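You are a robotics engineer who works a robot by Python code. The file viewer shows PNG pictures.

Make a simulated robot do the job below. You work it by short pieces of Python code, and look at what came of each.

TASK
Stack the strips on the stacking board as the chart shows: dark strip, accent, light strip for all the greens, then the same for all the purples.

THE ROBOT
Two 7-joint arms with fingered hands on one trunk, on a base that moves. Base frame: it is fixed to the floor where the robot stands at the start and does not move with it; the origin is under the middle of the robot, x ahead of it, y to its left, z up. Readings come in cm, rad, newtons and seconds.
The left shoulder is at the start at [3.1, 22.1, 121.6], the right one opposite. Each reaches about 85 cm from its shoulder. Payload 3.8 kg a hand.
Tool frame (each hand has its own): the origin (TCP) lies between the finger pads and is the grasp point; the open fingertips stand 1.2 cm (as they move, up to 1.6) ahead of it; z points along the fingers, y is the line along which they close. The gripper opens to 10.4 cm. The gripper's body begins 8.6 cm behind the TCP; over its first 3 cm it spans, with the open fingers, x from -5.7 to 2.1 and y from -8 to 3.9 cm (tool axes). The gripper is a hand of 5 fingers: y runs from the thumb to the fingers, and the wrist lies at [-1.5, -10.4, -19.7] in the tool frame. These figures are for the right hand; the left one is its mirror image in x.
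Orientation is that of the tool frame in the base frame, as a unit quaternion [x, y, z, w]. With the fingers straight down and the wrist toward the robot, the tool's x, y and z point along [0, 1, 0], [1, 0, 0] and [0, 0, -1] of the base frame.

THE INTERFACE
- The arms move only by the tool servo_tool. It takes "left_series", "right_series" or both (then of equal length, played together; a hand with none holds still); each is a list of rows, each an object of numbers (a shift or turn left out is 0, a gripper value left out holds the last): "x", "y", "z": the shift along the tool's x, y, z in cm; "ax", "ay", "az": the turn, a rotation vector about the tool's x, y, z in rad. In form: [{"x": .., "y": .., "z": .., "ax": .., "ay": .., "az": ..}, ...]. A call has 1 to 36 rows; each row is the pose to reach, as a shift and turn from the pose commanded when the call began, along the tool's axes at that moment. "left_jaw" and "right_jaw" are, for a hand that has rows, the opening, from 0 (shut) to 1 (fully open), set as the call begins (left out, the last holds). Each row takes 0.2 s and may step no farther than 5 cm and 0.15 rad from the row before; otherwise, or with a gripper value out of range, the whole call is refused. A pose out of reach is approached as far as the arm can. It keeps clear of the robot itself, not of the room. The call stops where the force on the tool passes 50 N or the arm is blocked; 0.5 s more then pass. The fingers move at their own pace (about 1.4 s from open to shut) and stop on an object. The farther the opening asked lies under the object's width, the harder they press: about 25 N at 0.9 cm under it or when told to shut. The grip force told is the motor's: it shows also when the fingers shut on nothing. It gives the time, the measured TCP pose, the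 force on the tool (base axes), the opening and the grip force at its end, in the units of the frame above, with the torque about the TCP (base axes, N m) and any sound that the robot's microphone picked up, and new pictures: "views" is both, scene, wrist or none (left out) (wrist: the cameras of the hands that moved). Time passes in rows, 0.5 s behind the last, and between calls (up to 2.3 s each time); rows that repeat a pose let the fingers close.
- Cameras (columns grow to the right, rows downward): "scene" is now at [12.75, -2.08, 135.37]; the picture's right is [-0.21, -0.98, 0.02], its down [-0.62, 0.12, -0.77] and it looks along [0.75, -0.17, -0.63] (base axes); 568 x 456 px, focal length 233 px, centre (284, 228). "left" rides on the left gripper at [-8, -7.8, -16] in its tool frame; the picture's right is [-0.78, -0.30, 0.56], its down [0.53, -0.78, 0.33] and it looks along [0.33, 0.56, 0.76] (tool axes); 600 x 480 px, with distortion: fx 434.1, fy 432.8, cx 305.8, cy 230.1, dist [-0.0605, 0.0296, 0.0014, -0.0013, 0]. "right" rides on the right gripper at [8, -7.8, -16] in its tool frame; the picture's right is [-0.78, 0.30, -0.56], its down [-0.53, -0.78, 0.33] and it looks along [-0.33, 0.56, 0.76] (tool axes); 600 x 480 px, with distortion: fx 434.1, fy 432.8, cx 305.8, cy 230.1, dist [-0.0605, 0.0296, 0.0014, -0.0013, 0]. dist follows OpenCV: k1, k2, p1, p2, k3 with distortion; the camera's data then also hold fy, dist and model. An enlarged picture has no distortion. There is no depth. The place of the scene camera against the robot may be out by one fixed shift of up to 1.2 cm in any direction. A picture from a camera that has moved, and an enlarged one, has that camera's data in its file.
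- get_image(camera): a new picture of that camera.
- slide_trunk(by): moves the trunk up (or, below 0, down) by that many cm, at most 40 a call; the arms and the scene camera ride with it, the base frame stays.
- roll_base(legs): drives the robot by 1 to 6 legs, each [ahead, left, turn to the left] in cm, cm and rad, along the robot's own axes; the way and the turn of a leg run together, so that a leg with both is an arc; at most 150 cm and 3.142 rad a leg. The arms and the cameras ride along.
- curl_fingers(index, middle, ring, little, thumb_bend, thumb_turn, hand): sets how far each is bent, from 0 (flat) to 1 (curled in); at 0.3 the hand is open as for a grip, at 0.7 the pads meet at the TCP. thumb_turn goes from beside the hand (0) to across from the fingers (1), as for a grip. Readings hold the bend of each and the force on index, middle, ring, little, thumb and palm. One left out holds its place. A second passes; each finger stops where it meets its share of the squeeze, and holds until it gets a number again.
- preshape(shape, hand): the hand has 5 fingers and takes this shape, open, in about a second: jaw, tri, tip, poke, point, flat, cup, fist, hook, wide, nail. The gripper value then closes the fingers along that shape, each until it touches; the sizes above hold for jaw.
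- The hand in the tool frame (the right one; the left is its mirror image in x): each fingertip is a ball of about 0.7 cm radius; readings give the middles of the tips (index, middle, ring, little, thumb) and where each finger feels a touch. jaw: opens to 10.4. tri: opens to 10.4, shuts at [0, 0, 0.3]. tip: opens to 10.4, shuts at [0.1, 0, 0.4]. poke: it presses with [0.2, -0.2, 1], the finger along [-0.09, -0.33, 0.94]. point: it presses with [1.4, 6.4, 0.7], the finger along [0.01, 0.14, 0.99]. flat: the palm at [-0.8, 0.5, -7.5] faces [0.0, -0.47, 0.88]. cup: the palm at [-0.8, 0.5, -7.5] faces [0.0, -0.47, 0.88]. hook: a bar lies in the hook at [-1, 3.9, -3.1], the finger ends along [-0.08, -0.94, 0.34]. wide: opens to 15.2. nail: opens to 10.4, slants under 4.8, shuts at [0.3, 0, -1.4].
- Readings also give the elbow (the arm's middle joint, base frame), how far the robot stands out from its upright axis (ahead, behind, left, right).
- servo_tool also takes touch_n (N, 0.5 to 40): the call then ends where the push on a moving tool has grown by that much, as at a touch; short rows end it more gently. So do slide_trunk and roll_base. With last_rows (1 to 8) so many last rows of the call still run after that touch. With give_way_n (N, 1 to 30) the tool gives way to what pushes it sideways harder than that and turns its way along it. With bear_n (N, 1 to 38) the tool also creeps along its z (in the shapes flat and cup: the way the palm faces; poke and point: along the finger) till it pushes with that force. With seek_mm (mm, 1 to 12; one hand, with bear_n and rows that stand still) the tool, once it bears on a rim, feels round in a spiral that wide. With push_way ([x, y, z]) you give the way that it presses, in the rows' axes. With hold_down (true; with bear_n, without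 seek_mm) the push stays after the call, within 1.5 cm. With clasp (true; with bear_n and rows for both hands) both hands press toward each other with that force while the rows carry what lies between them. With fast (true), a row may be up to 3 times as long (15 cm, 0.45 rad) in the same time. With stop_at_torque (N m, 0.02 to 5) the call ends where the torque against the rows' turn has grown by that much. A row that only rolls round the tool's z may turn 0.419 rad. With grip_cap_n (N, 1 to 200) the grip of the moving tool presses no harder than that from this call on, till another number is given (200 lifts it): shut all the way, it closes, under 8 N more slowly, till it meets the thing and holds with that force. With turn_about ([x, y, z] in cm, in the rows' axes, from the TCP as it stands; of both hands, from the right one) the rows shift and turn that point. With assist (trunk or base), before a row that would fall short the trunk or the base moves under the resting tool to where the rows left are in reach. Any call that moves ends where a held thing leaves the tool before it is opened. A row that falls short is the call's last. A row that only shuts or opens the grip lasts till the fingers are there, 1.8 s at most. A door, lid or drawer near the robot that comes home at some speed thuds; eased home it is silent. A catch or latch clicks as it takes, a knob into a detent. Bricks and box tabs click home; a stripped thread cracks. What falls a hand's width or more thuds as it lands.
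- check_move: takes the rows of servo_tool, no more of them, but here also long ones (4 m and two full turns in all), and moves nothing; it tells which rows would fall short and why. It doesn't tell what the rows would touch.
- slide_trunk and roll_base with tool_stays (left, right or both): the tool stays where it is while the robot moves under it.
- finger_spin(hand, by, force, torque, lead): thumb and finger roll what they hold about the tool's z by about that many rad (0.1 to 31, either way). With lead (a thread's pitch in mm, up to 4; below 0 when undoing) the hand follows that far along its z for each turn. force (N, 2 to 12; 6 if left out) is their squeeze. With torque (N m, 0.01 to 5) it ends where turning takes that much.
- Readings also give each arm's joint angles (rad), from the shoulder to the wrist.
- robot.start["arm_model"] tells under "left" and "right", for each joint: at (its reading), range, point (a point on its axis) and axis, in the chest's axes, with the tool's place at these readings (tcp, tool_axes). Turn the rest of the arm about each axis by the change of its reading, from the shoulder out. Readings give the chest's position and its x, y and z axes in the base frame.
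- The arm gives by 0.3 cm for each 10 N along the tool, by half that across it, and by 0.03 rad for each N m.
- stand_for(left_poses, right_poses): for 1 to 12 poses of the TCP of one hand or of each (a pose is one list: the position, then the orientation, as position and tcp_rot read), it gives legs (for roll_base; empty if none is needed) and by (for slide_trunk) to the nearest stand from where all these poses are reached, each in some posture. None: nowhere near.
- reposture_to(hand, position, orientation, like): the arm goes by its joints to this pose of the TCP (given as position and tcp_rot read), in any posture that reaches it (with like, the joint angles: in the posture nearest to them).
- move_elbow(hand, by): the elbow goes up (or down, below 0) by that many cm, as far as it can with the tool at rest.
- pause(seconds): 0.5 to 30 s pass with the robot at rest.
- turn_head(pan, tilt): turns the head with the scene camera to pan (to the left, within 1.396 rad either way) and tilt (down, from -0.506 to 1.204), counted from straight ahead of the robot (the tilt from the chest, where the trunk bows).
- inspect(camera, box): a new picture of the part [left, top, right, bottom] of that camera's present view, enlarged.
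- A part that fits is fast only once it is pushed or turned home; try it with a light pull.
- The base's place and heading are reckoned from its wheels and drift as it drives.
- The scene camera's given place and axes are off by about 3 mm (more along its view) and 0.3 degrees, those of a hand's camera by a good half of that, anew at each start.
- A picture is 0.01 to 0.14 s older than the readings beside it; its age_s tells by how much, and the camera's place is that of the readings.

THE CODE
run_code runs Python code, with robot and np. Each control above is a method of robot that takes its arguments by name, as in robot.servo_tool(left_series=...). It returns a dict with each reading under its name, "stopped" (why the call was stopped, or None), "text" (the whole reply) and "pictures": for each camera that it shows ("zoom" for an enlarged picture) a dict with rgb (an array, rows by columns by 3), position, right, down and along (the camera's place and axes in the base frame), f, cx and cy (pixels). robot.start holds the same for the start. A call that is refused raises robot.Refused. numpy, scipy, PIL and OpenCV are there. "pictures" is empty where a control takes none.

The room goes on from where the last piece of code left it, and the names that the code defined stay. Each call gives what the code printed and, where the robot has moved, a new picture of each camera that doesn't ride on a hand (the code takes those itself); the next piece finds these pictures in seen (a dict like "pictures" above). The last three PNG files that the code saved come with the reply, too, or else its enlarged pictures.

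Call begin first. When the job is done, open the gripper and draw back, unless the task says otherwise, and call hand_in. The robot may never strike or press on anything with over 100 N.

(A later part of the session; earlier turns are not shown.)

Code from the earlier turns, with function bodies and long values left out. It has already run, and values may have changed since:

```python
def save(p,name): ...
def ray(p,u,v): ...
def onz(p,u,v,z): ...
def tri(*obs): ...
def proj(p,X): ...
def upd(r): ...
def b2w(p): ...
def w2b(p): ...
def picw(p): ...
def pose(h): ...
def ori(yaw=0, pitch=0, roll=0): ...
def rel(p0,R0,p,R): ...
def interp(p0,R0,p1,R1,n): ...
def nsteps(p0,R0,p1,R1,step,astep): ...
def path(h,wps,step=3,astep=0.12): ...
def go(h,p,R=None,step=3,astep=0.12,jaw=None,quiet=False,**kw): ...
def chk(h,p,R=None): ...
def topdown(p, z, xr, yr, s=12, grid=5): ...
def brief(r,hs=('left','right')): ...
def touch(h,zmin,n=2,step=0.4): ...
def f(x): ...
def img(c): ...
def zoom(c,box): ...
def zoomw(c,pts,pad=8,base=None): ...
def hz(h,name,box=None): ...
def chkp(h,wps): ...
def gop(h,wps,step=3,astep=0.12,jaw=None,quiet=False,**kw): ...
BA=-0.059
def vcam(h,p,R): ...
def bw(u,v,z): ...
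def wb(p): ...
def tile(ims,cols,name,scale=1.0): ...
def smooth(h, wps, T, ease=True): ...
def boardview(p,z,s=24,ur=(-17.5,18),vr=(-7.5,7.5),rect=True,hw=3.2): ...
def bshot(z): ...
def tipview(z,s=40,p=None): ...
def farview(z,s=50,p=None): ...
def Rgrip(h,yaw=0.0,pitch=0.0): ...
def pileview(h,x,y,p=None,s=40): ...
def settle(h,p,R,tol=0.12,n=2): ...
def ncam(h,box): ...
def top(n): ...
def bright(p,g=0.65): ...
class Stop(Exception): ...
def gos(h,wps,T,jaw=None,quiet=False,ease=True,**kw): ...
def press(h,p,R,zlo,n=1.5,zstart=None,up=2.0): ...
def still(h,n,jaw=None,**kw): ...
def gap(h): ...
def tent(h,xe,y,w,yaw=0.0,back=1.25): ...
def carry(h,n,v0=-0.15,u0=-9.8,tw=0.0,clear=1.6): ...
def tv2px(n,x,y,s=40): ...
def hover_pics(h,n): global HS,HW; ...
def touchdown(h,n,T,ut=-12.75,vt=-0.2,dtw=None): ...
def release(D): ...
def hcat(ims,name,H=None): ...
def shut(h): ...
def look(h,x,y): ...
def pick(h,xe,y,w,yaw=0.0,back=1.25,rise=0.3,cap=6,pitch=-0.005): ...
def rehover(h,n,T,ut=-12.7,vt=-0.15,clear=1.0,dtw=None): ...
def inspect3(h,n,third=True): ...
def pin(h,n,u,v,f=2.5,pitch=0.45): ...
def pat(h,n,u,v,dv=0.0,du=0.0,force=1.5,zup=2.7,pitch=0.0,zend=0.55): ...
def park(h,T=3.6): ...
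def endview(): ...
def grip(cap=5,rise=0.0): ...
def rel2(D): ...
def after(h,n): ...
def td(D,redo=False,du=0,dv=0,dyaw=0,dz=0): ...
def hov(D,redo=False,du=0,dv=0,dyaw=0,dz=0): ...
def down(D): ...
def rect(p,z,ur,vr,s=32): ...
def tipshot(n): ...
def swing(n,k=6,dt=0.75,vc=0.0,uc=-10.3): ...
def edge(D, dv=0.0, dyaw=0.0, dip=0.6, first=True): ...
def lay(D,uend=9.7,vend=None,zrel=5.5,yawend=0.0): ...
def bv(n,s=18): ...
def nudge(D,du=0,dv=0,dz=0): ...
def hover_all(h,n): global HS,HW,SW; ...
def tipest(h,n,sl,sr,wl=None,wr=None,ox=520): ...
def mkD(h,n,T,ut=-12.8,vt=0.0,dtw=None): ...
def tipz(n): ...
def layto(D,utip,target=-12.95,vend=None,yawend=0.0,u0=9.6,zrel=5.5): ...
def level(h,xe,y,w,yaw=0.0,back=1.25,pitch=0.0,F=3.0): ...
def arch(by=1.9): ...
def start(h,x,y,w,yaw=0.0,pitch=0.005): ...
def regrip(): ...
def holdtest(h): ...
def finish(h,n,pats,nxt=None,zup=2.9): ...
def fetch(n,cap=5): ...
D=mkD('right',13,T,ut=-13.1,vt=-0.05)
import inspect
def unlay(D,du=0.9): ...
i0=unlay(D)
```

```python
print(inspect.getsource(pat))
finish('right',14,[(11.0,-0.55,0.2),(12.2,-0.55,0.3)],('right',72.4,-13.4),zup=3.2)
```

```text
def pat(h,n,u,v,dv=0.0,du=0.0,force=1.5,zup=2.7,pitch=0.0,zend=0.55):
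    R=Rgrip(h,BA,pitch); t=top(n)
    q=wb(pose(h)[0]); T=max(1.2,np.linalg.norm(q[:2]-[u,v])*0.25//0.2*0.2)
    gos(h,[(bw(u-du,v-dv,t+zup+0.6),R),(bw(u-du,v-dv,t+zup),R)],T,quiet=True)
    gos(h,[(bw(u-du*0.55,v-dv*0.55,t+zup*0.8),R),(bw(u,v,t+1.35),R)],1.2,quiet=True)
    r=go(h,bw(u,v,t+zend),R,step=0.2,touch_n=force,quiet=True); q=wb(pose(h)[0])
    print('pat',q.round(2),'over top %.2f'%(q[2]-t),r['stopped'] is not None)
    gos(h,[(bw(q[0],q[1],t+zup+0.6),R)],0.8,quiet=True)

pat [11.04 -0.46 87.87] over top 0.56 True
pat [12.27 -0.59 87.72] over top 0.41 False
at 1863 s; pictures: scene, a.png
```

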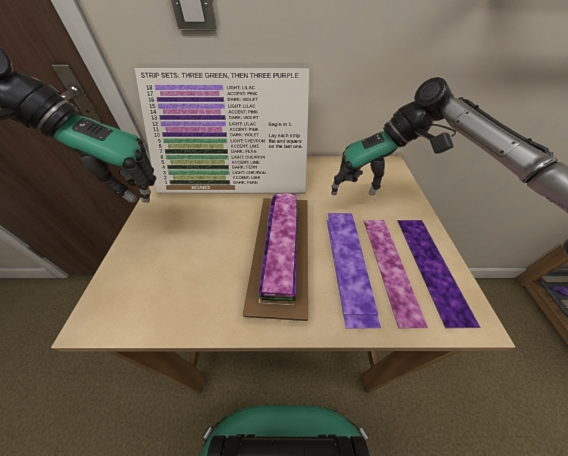

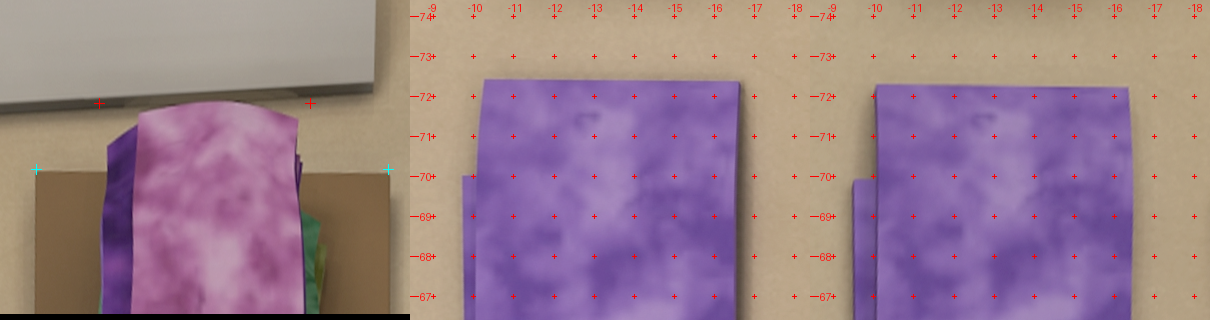

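```python
start('right',72.35,-13.33,6.3,yaw=0,pitch=0.002)
```

```text
level 0.002 [ 71.66 -13.36  83.17] 2.6 0.5
 level 0.006 [ 71.79 -13.12  83.13] 0.0 2.8
 level -0.004 [ 71.68 -13.41  83.15] 0.4 2.8
 level -0.008 [ 71.57 -13.27  83.17] 2.9 0.0
 level -0.004 [ 71.63 -13.46  83.19] 2.8 0.0
 level 0.0 [ 71.79 -13.25  83.13] 2.1 0.6
arch (4.54, -0.07) [2.6, 0.0, 0.0, 0.0, 1.8, 0.0] [ 71.72 -13.25  83.16]
arch (2.63, -0.09) [1.5, 0.0, 0.0, 0.0, 2.4, 0.0] [ 71.72 -13.29  83.14]
at 1886 s; pictures: scene, a.png
```

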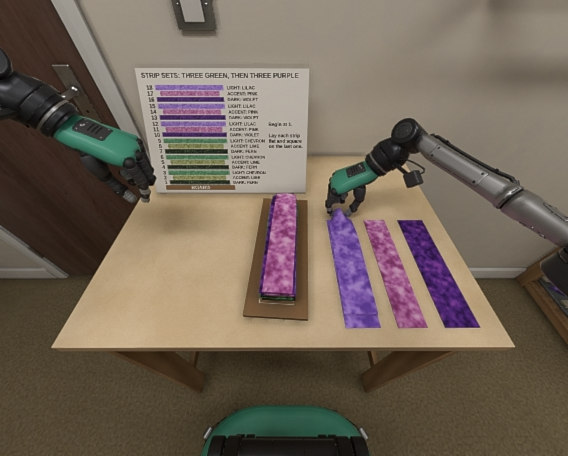

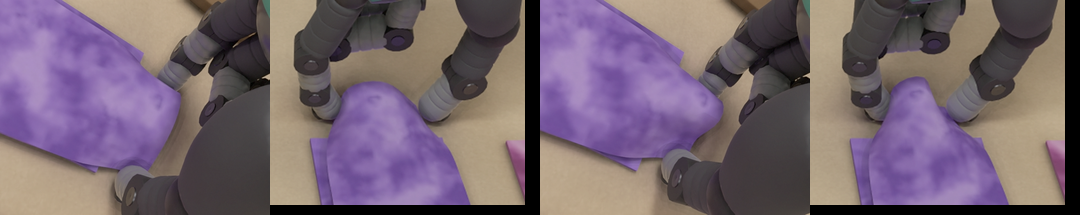

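```python
fetch(14)
```

```text
[(1.59, -0.08), (2.9, 0.19), (1.66, 0.13)]
grip at [ 71.01 -13.27  83.32]
[(1.33, 0.2), (0.26, 0.14), (0.26, 0.14), (0.26, 0.14)] 5.3
hold (0.26, 0.14) (0.26, 0.14) 1.15
peeled (0.26, 0.14)
hover [-10.25  -0.05 111.94] (0.26, 0.14)
swing v [ 0.22 -0.16 -0.22 -0.06 -0.25  0.  ] mean rel last [-0.03 -0.02] amp [0.12 0.23] q 0.98
at 1925 s; pictures: scene, b.png, a.png
```

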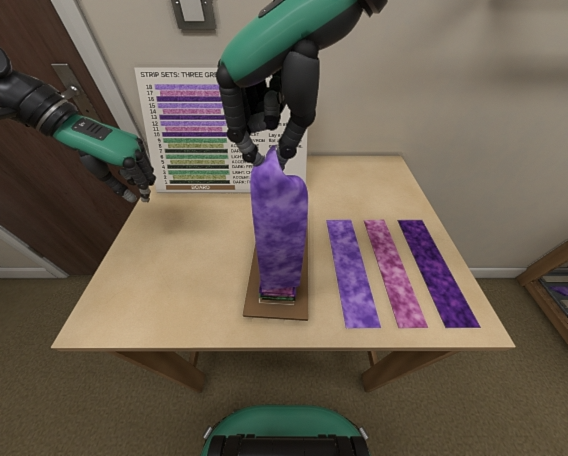

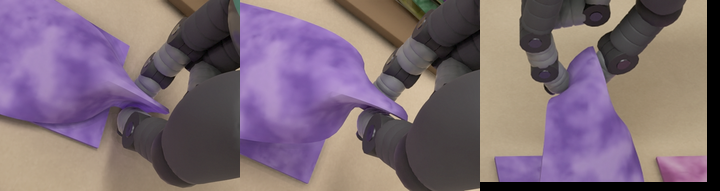

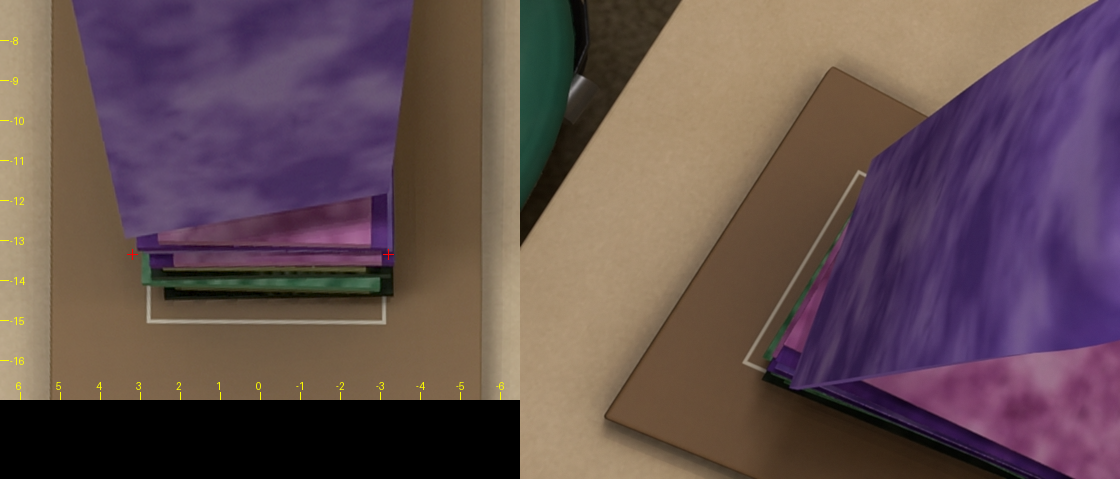

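```python
T=tipest('right',14,(124,239),(390,192),(873,159),(790,389))
D=mkD('right',14,T,ut=-13.1,vt=0.1)
hcat(edge(D,dip=0.5),'a.png')
```

```text
corner z 88.91 res [0.04 0.86]
corner z 88.59 res [0.04 0.79]
tip [-13.12  -0.05  88.75] width 6.52 twist 0.199 off [ -2.88   0.   -23.19] hand yaw 0.004
{'u': -10.28, 'v': -0.47, 'z': 110.5, 'yaw': -0.2, 'h': 'right', 'n': 14, 'vt': 0.1}
down [ -6.25  -0.53 108.12] (0.26, 0.14)
at 1940 s; pictures: scene, a.png
```

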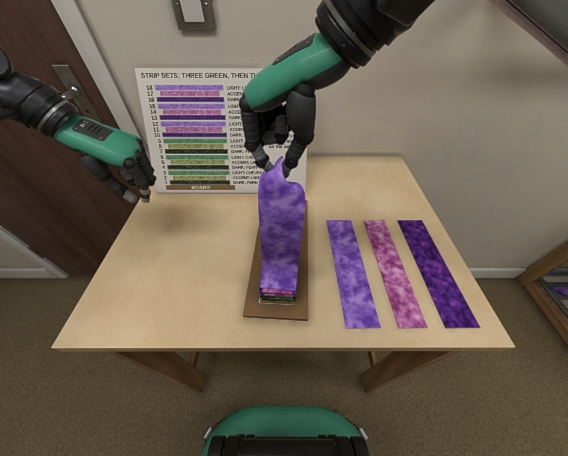

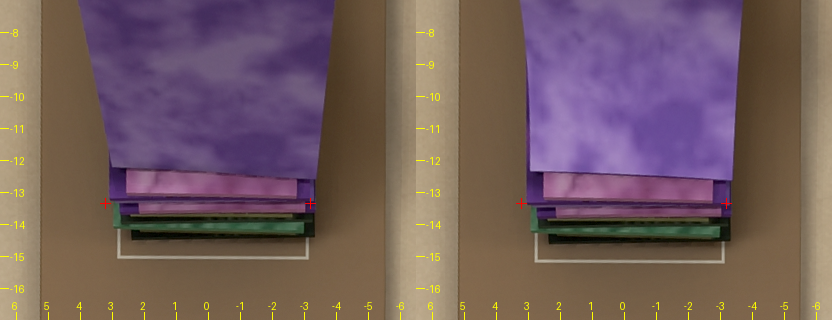

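```python
D['z']-=0.5; D['u']-=0.5
hcat(edge(D,dv=0.48,dyaw=0.048,dip=0.5,first=False),'a.png')
```

```text
down [ -6.85   0.04 107.75] (0.26, 0.14)
at 1957 s; pictures: scene, a.png
```

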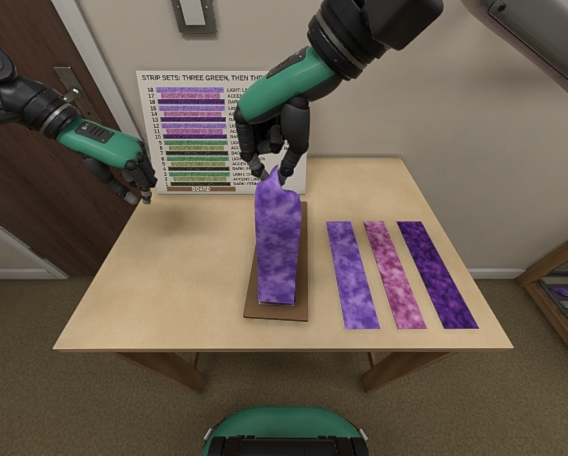

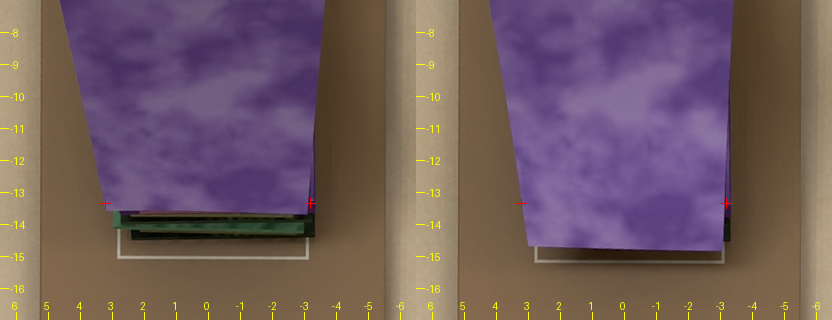

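```python
hcat([bright(ncam('right',[0,0,600,480]),0.8)],'a.png',H=600)
```

```text
at 1957 s; pictures: a.png
```

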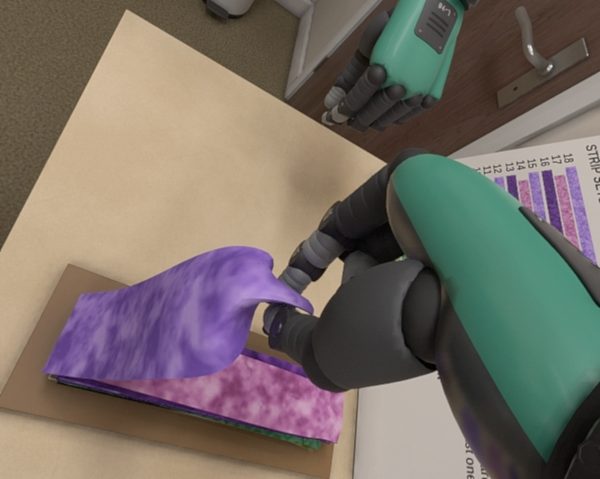

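```python
D['z']+=0.1; D['u']+=0.3
hcat(edge(D,dv=0.1,dyaw=0.015,dip=0.5,first=False),'a.png')
```

```text
down [ -6.57   0.05 107.87] (0.26, 0.14)
at 1974 s; pictures: scene, a.png
```

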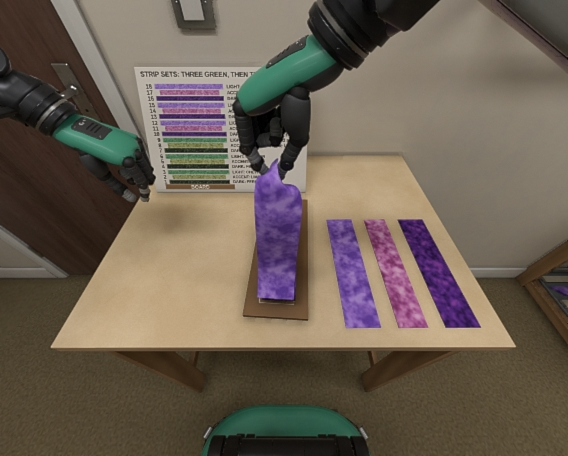

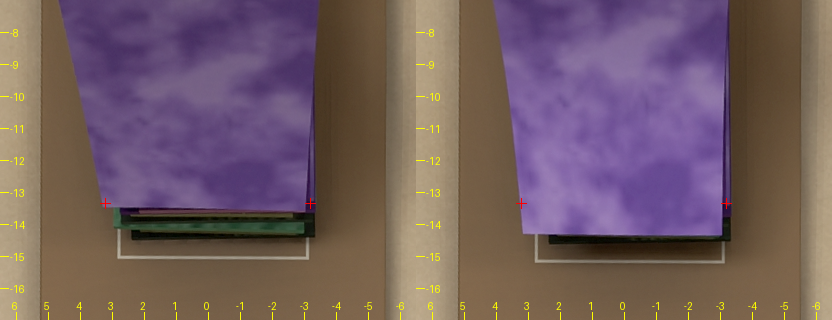

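```python
hcat(layto(D,-14.3,target=-13.1,vend=-0.15,yawend=0),'a.png',H=500)
```

```text
laid [ 9.74 -0.12 92.85] (0.26, 0.14)
  tip -14.23 dv 0.00 q 1.00 hand [ 9.74 -0.12 92.85]
  tip -13.85 dv -0.05 q 1.00 hand [10.15  0.06 92.79]
  tip -13.15 dv -0.05 q 1.00 hand [10.78 -0.34 92.87]
at 1983 s; pictures: scene, a.png
```

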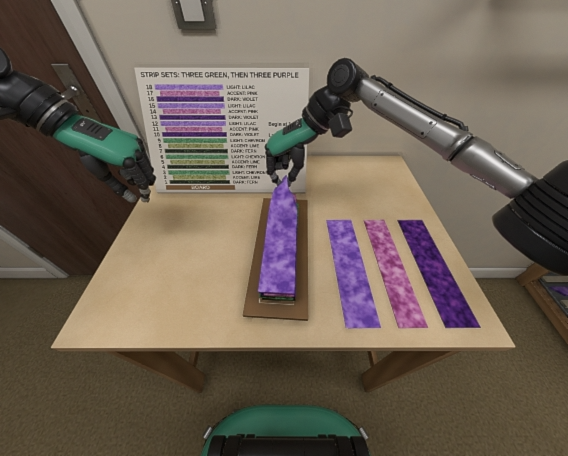

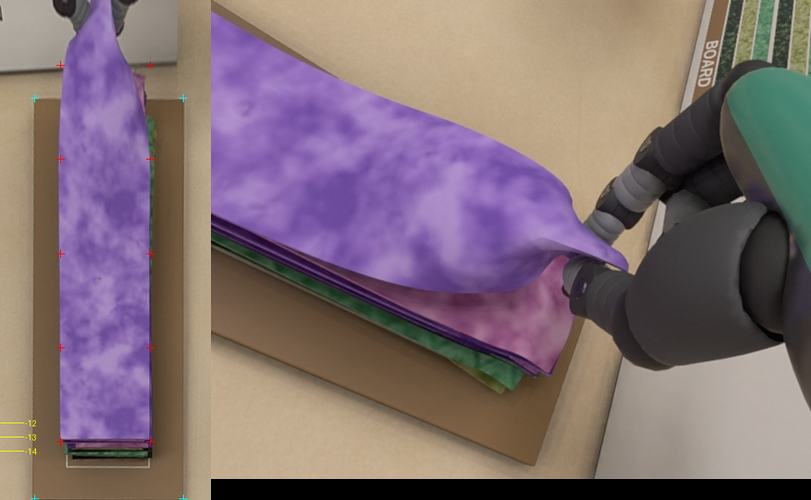

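```python
hcat(rel2(D),'a.png',H=380)
```

```text
at 1986 s; pictures: scene, a.png
```

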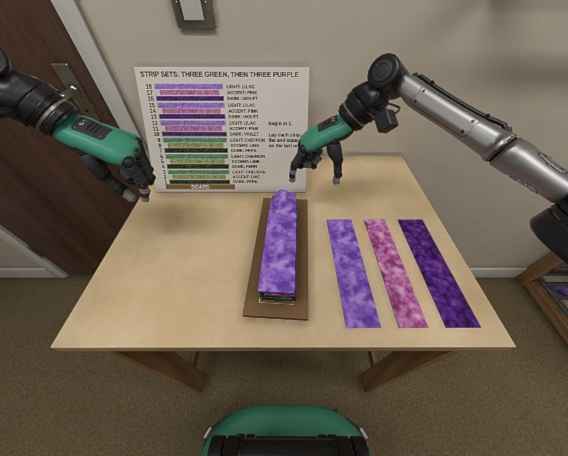

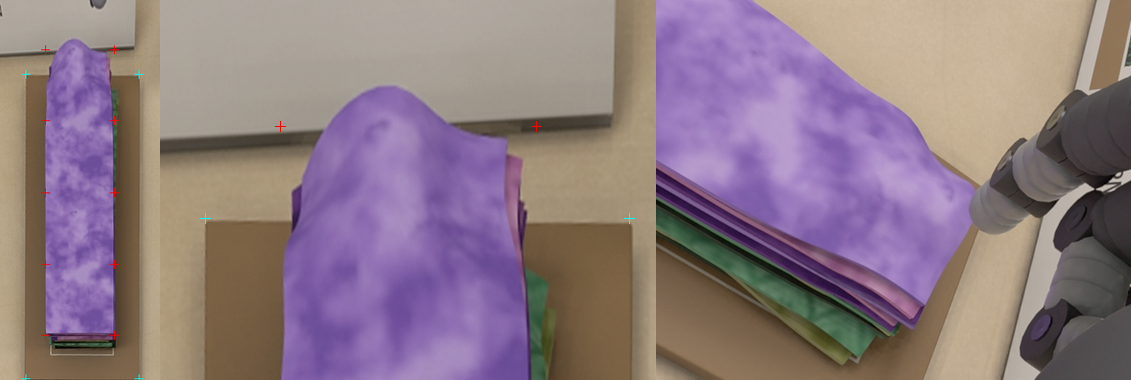

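```python
finish('right',15,[(9.3,0.5,-0.1),(11.0,0.5,-0.2),(12.3,0.5,-0.2)],('right',70.0,-31.0),zup=3.5)
```

```text
pat [ 9.34  0.58 88.08] over top 0.48 False
pat [10.85  0.59 88.07] over top 0.47 True
pat [12.42  0.43 88.07] over top 0.47 False
at 2018 s; pictures: scene, a.png
```

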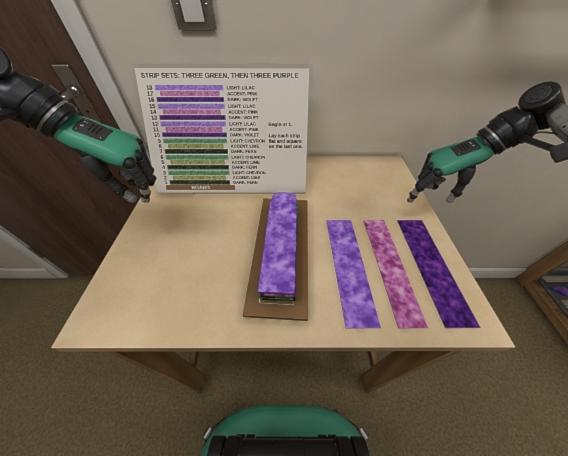

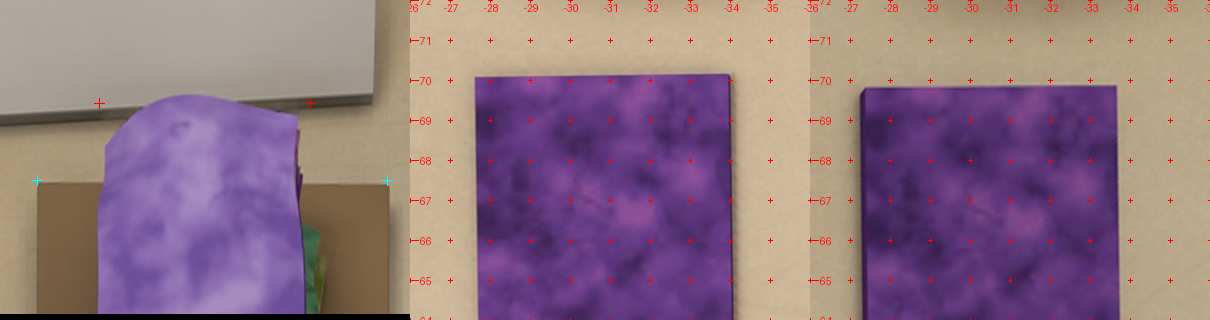

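```python
start('right',70.03,-30.7,6.3,yaw=0,pitch=0.002)
```

```text
level 0.002 [ 69.18 -30.63  83.11] 0.4 2.4
 level -0.002 [ 69.52 -30.75  83.13] 2.8 0.0
 level 0.008 [ 69.3  -30.62  83.24] 1.4 1.5
arch (4.31, -0.04) [1.3, 0.1, 0.0, 0.0, 2.2, 0.1] [ 69.32 -30.63  83.27]
arch (2.63, -0.07) [2.4, 0.1, 0.1, 0.1, 1.0, 0.0] [ 69.32 -30.66  83.27]
at 2032 s; pictures: scene, a.png
```

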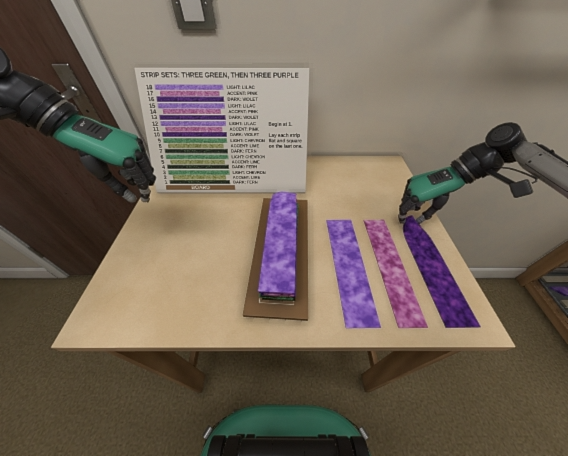

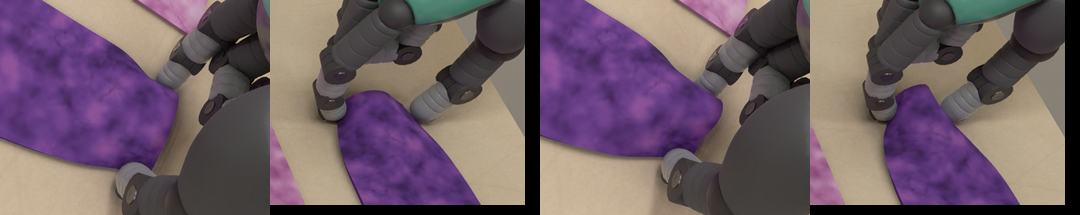

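```python
fetch(15)
```

```text
[(1.74, 0.07), (3.01, -0.11), (1.66, 0.02)]
grip at [ 68.72 -30.49  83.3 ]
[(1.02, 0.04), (0.17, -0.04), (0.17, -0.04), (0.17, -0.04)] 4.9
hold (0.17, -0.04) (0.17, -0.04) 1.15
peeled (0.17, -0.04)
hover [-10.14   0.01 112.3 ] (0.17, -0.04)
swing v [ 0.03  0.06  0.12 -0.03  0.16  0.  ] mean rel last [-0.03  0.06] amp [0.03 0.09] q 0.99
at 2069 s; pictures: scene, b.png, a.png
```

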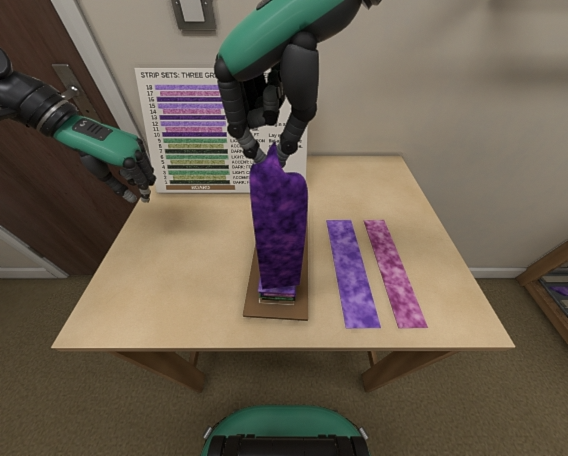

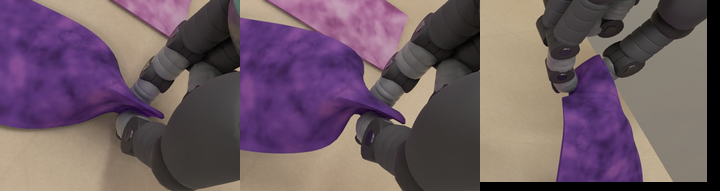

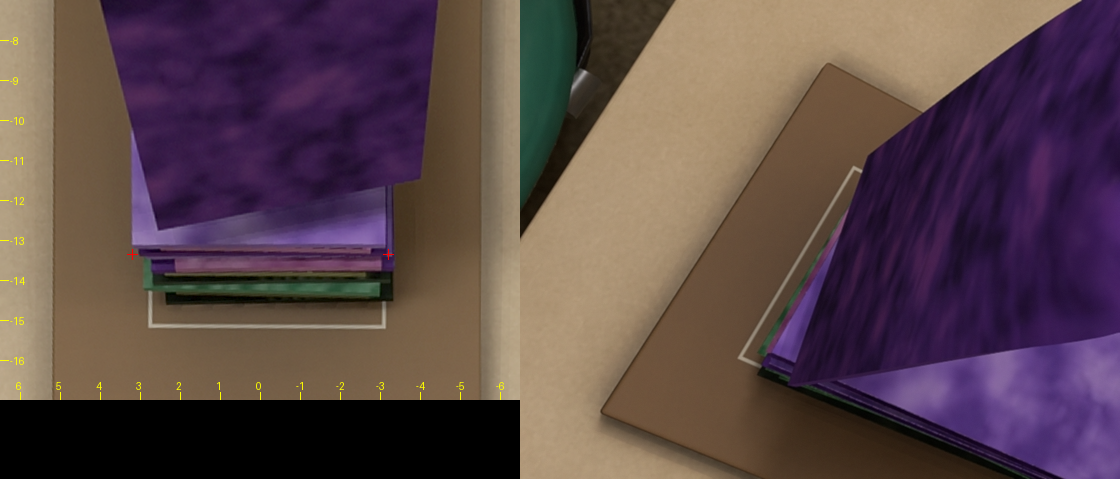

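```python
T=tipest('right',15,(159,230),(420,179),(868,155),(789,386))
D=mkD('right',15,T,ut=-13.1,vt=0.05,dtw=-T['tw']*0.75)
hcat(edge(D,dip=0.5),'a.png')
```

```text
corner z 90.40 res [0.   0.14]
corner z 90.06 res [0.01 0.17]
tip [-13.45  -0.8   90.23] width 6.22 twist 0.220 off [ -3.31  -0.82 -22.07] hand yaw 0.004
{'u': -9.7, 'v': 0.31, 'z': 109.67, 'yaw': -0.16, 'h': 'right', 'n': 15, 'vt': 0.05}
down [ -5.71   0.41 107.57] (0.17, -0.04)
at 2084 s; pictures: scene, a.png
```

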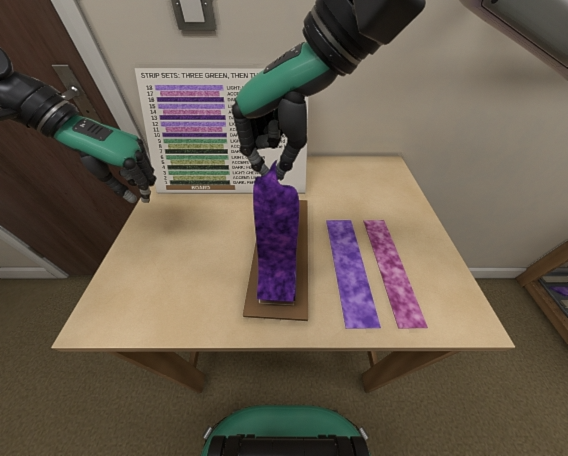

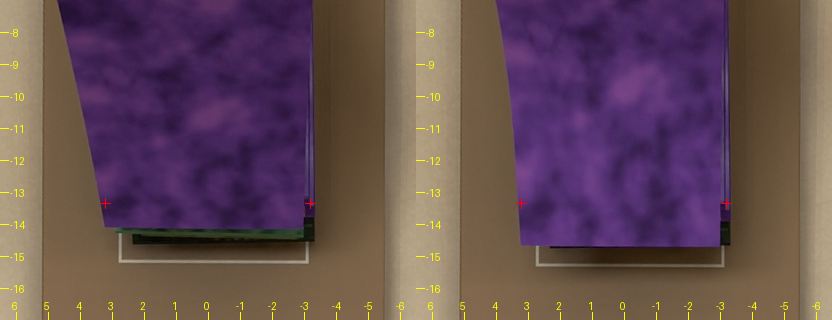

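```python
hcat(layto(D,-14.65,target=-13.1,vend=-0.2,yawend=0),'a.png',H=500)
```

```text
laid [ 9.45 -0.21 92.91] (0.17, -0.04)
  tip -14.55 dv 0.00 q 0.99 hand [ 9.45 -0.21 92.91]
  tip -13.72 dv -0.03 q 0.99 hand [10.24 -0.19 93.11]
  tip -13.22 dv -0.07 q 0.99 hand [10.73 -0.17 93.22]
at 2092 s; pictures: scene, a.png
```

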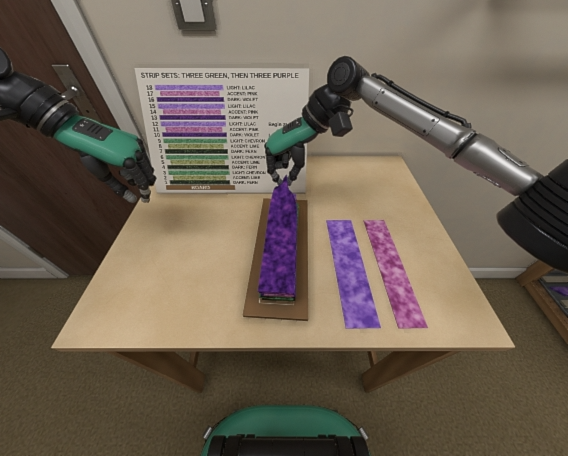

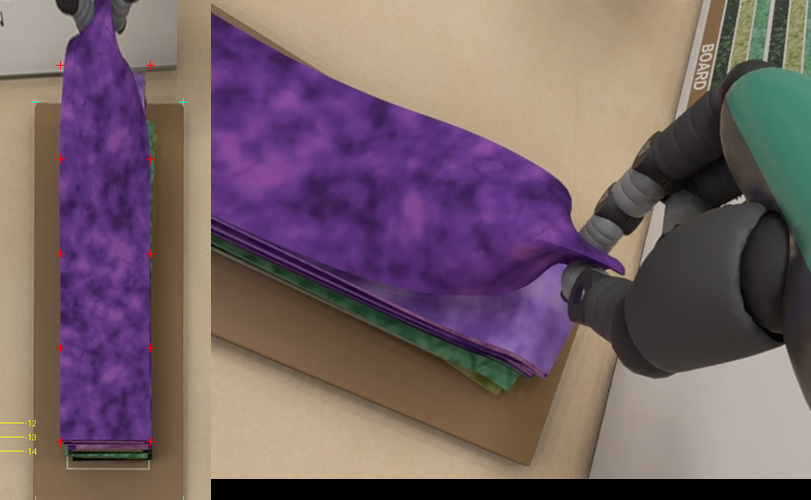

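```python
hcat(rel2(D),'a.png',H=380)
```

```text
at 2096 s; pictures: scene, a.png
```

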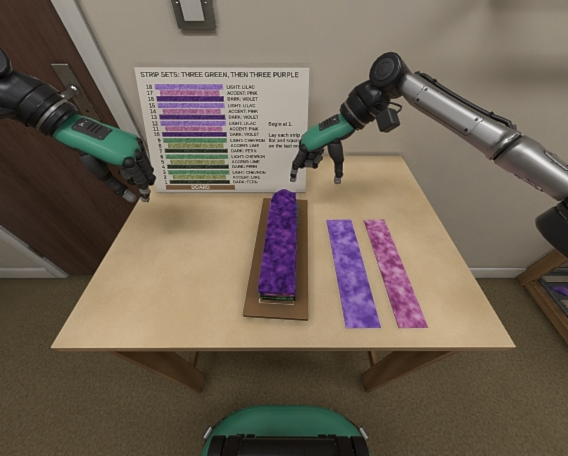

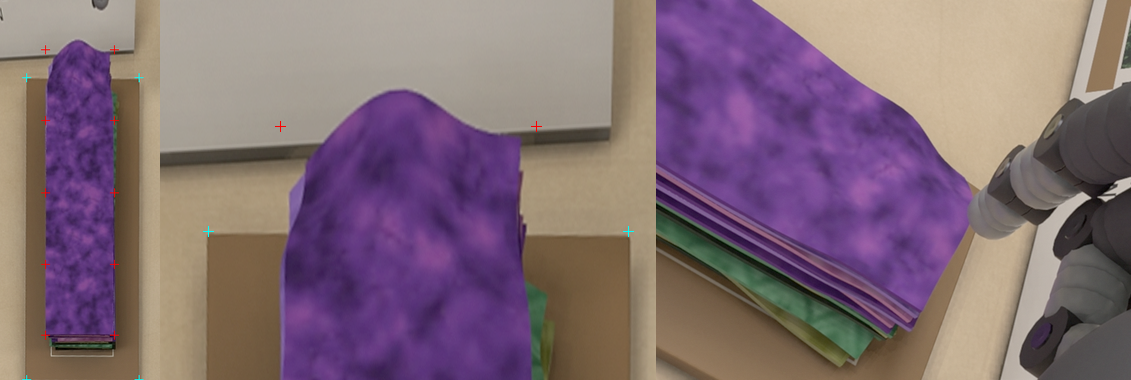

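```python
finish('right',16,[(9.3,0.3,0.0),(11.0,0.3,0.0),(12.3,0.3,0.0)],('right',70.0,-21.8),zup=3.5)
```

```text
pat [ 9.23  0.13 88.24] over top 0.35 False
pat [11.04  0.36 88.58] over top 0.69 True
pat [12.29  0.16 88.32] over top 0.43 False
at 2128 s; pictures: scene, a.png
```

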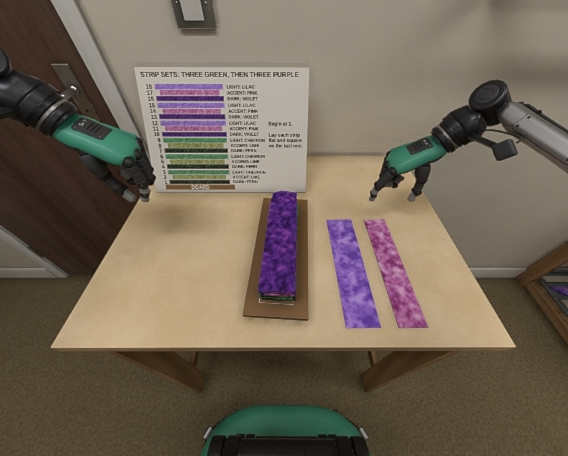

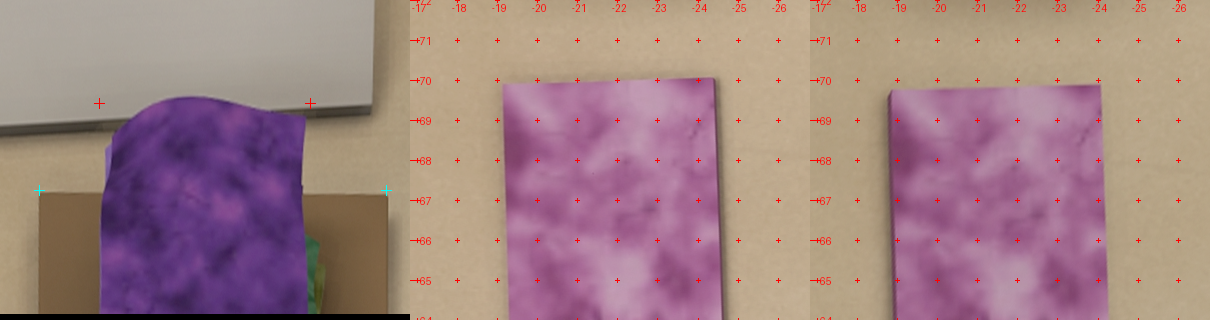

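```python
start('right',69.95,-21.68,5.3,yaw=0.028,pitch=0.002)
```

```text
level 0.002 [ 69.51 -21.67  83.13] 2.4 2.0
arch (3.49, -0.05) [2.7, 0.0, 0.0, 0.0, 1.8, 0.0] [ 69.46 -21.63  83.13]
arch (2.37, -0.02) [2.9, 0.0, 0.0, 0.1, 1.2, 0.1] [ 69.41 -21.6   83.15]
at 2137 s; pictures: scene, a.png
```

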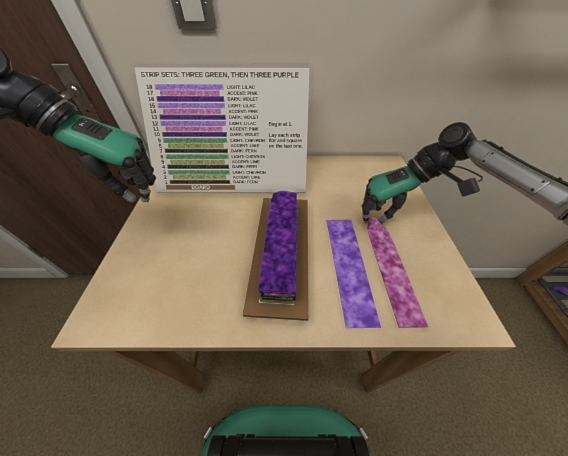

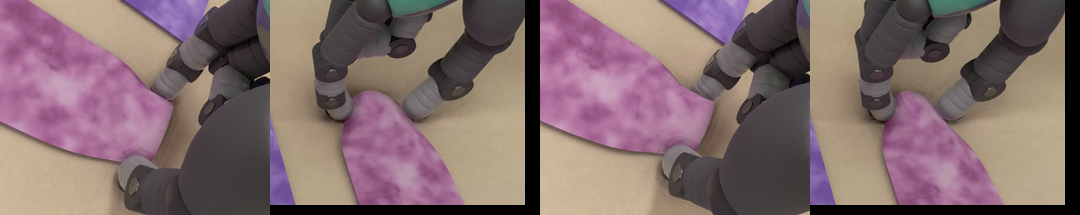

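```python
fetch(16)
```

```text
[(1.15, -0.02), (2.27, -0.04), (1.52, 0.03)]
grip at [ 68.61 -21.54  83.19]
[(1.38, 0.1), (0.58, 0.05), (0.58, 0.05), (0.58, 0.05)] 5.3
hold (0.58, 0.05) (0.58, 0.05) 1.42
peeled (0.58, 0.05)
hover [-10.27   0.02 112.35] (0.58, 0.05)
swing v [0.06 0.31 0.22 0.62 0.25 0.  ] mean rel last [-0.09  0.31] amp [0.09 0.31] q 0.98
at 2172 s; pictures: scene, b.png, a.png
```

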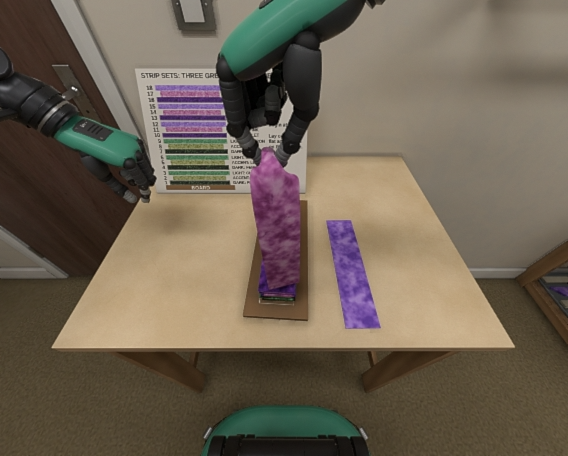

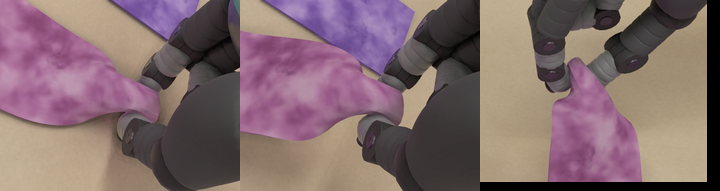

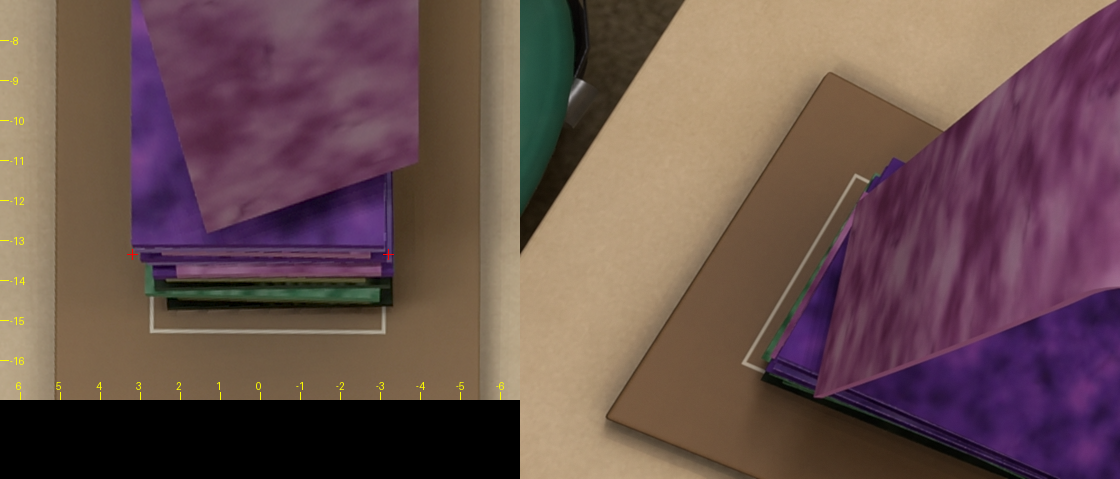

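```python
T=tipest('right',16,(207,234),(418,162),(859,200),(814,397))
D=mkD('right',16,T,ut=-13.1,vt=-0.1,dtw=-T['tw']*0.8)
hcat(edge(D,dip=0.5),'a.png')
```

```text
corner z 89.23 res [0.   0.03]
corner z 89.45 res [0.   0.12]
tip [-12.78  -1.03  89.34] width 5.34 twist 0.309 off [ -2.52  -1.04 -23.02] hand yaw 0.000
{'u': -10.4, 'v': 0.29, 'z': 110.91, 'yaw': -0.25, 'h': 'right', 'n': 16, 'vt': -0.1}
down [ -6.53   0.35 108.73] (0.49, 0.01)
at 2186 s; pictures: scene, a.png
```

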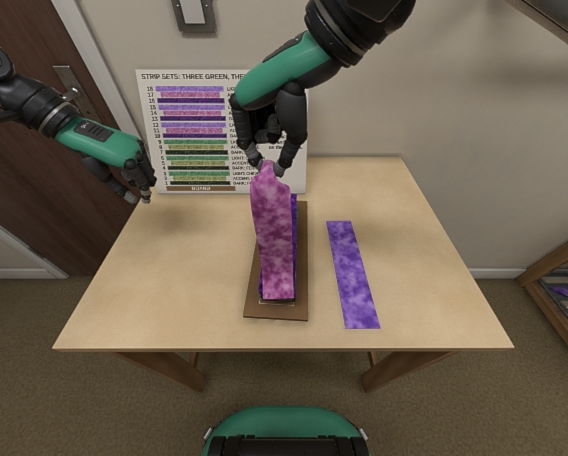

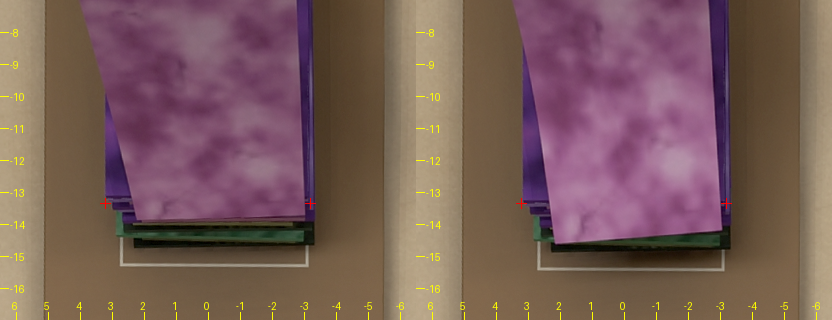

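```python
hcat(edge(D,dv=0.25,dyaw=-0.065,dip=0.5,first=False),'a.png')
```

```text
down [ -6.33   0.65 108.5 ] (0.52, 0.01)
at 2203 s; pictures: scene, a.png
```

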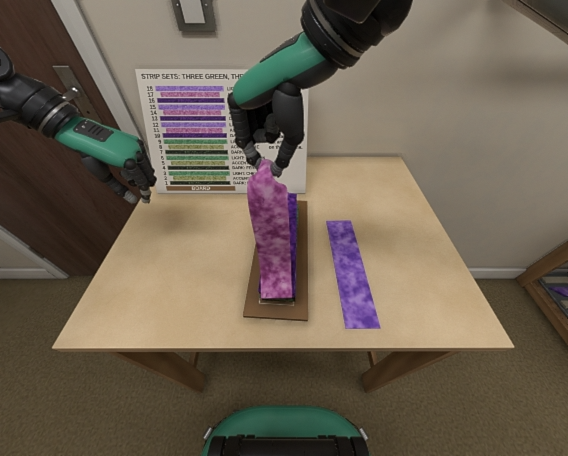

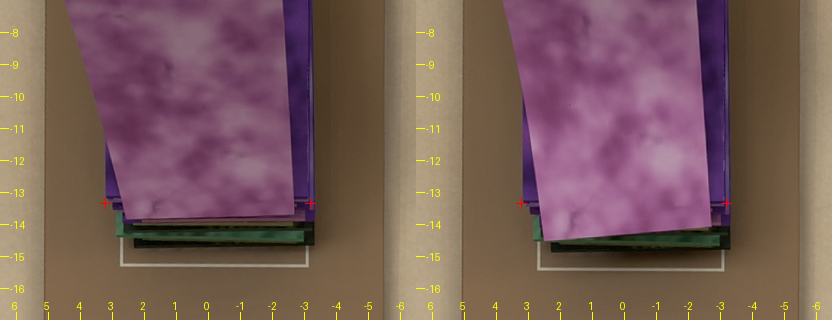

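```python
hcat(layto(D,-14.3,target=-13.1,vend=-0.1,yawend=-0.05),'a.png',H=500)
```

```text
laid [ 9.57 -0.05 93.6 ] (0.4, 0.02)
  tip -13.45 dv 0.23 q 0.84 hand [ 9.57 -0.05 93.6 ]
  tip -13.25 dv 0.15 q 0.85 hand [10.04 -0.18 93.36]
  tip -13.25 dv 0.15 q 0.85 hand [ 9.98 -0.02 93.23]
  tip -12.70 dv 0.03 q 0.86 hand [10.37  0.   93.59]
at 2213 s; pictures: scene, a.png
```

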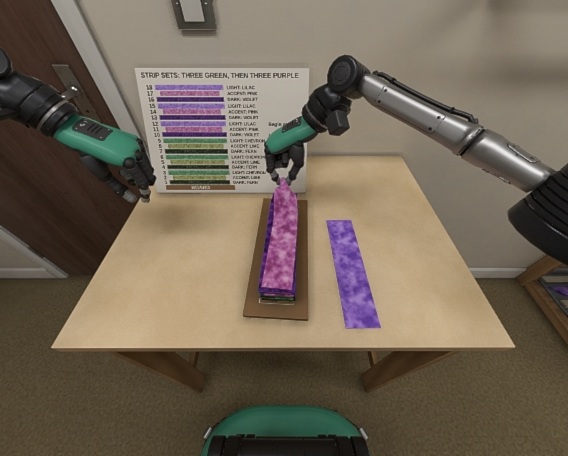

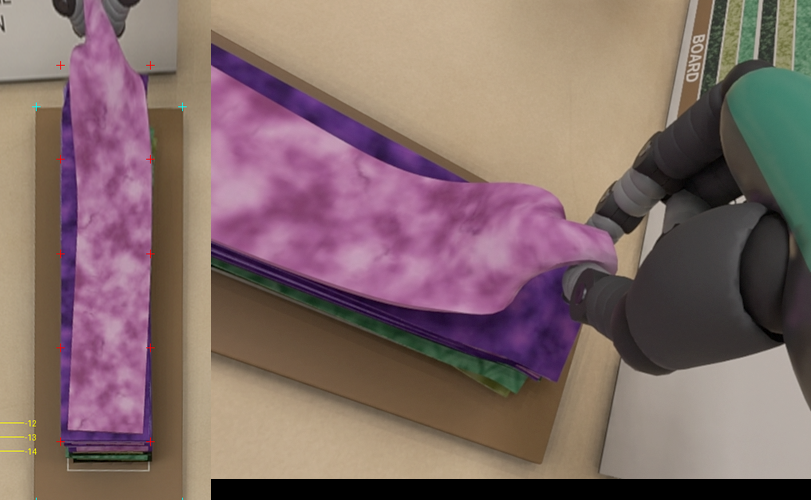

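```python
i0=unlay(D,du=1.2)
hcat([i0]+edge(D,dv=-0.05,dyaw=0.03,dip=0.5,first=False),'a.png')
```

```text
unlaid [ -5.17   0.29 108.68] (0.26, 0.09)
down [ -6.27   0.57 108.68] (0.26, 0.09)
at 2236 s; pictures: scene, a.png
```

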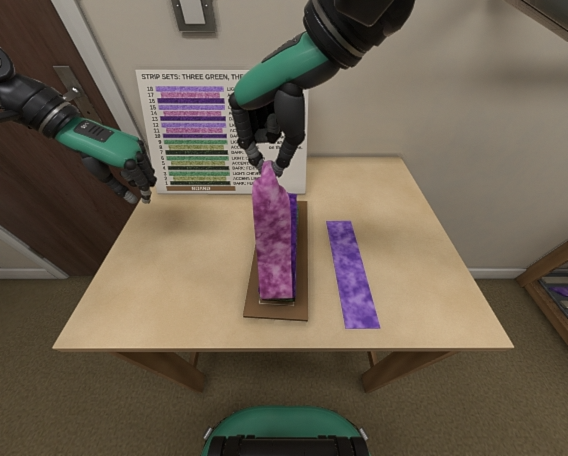

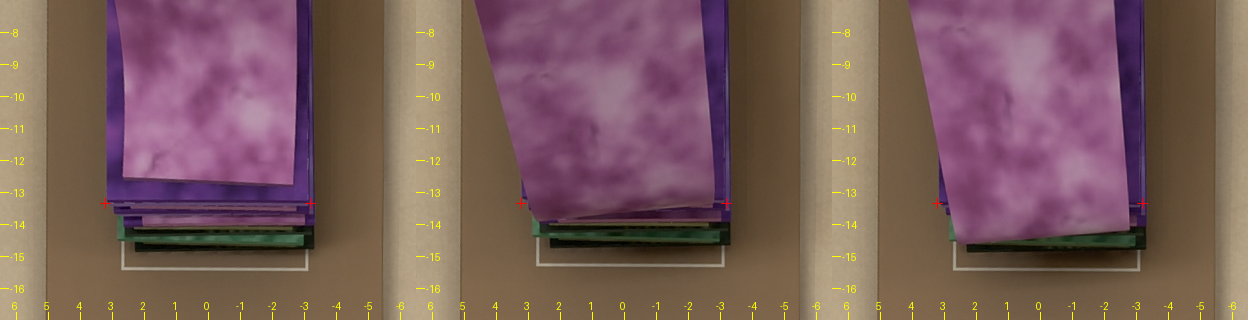

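```python
h='right'; q=wb(pose(h)[0]); R=Rgrip(h,BA+D['yaw'])
gos(h,[(bw(D['u']+1.5,q[1],D['z']+0.5),R),(bw(D['u']+0.2,q[1],D['z']+2.6),R)],4.0,quiet=True)
robot.pause(seconds=2)
print(wb(pose(h)[0]),gap(h))
hcat([tipview(top(16),s=40),bright(ncam('right',[0,0,600,480]),0.8)],'a.png',H=480)
```

```text
[-10.2672543   0.4553858 113.51     ] (0.26, 0.09)
at 2243 s; pictures: scene, a.png
```

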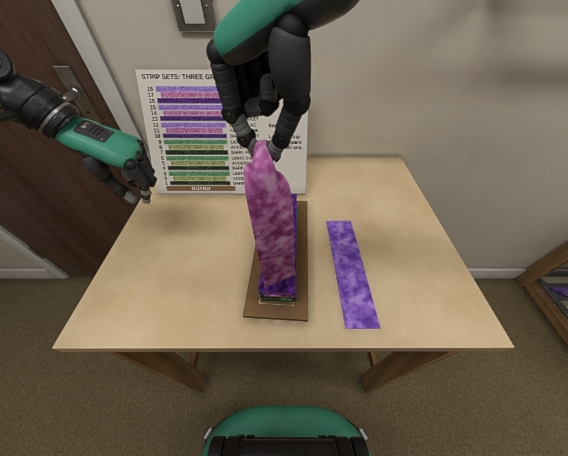

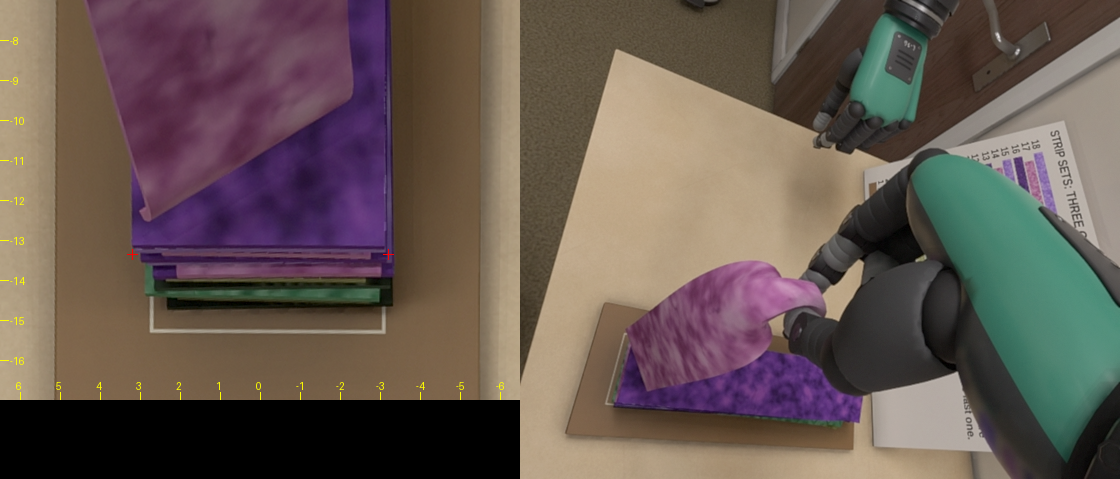

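```python
a=bright(ncam('right',[60,280,240,424]),0.8)
b=bright(ncam('left',[0,0,600,480]),0.8)
c=bright(ncam('scene',[230,220,330,320]),0.8)
hcat([a,b,c],'a.png',H=450)
```

```text
at 2247 s; pictures: a.png
```

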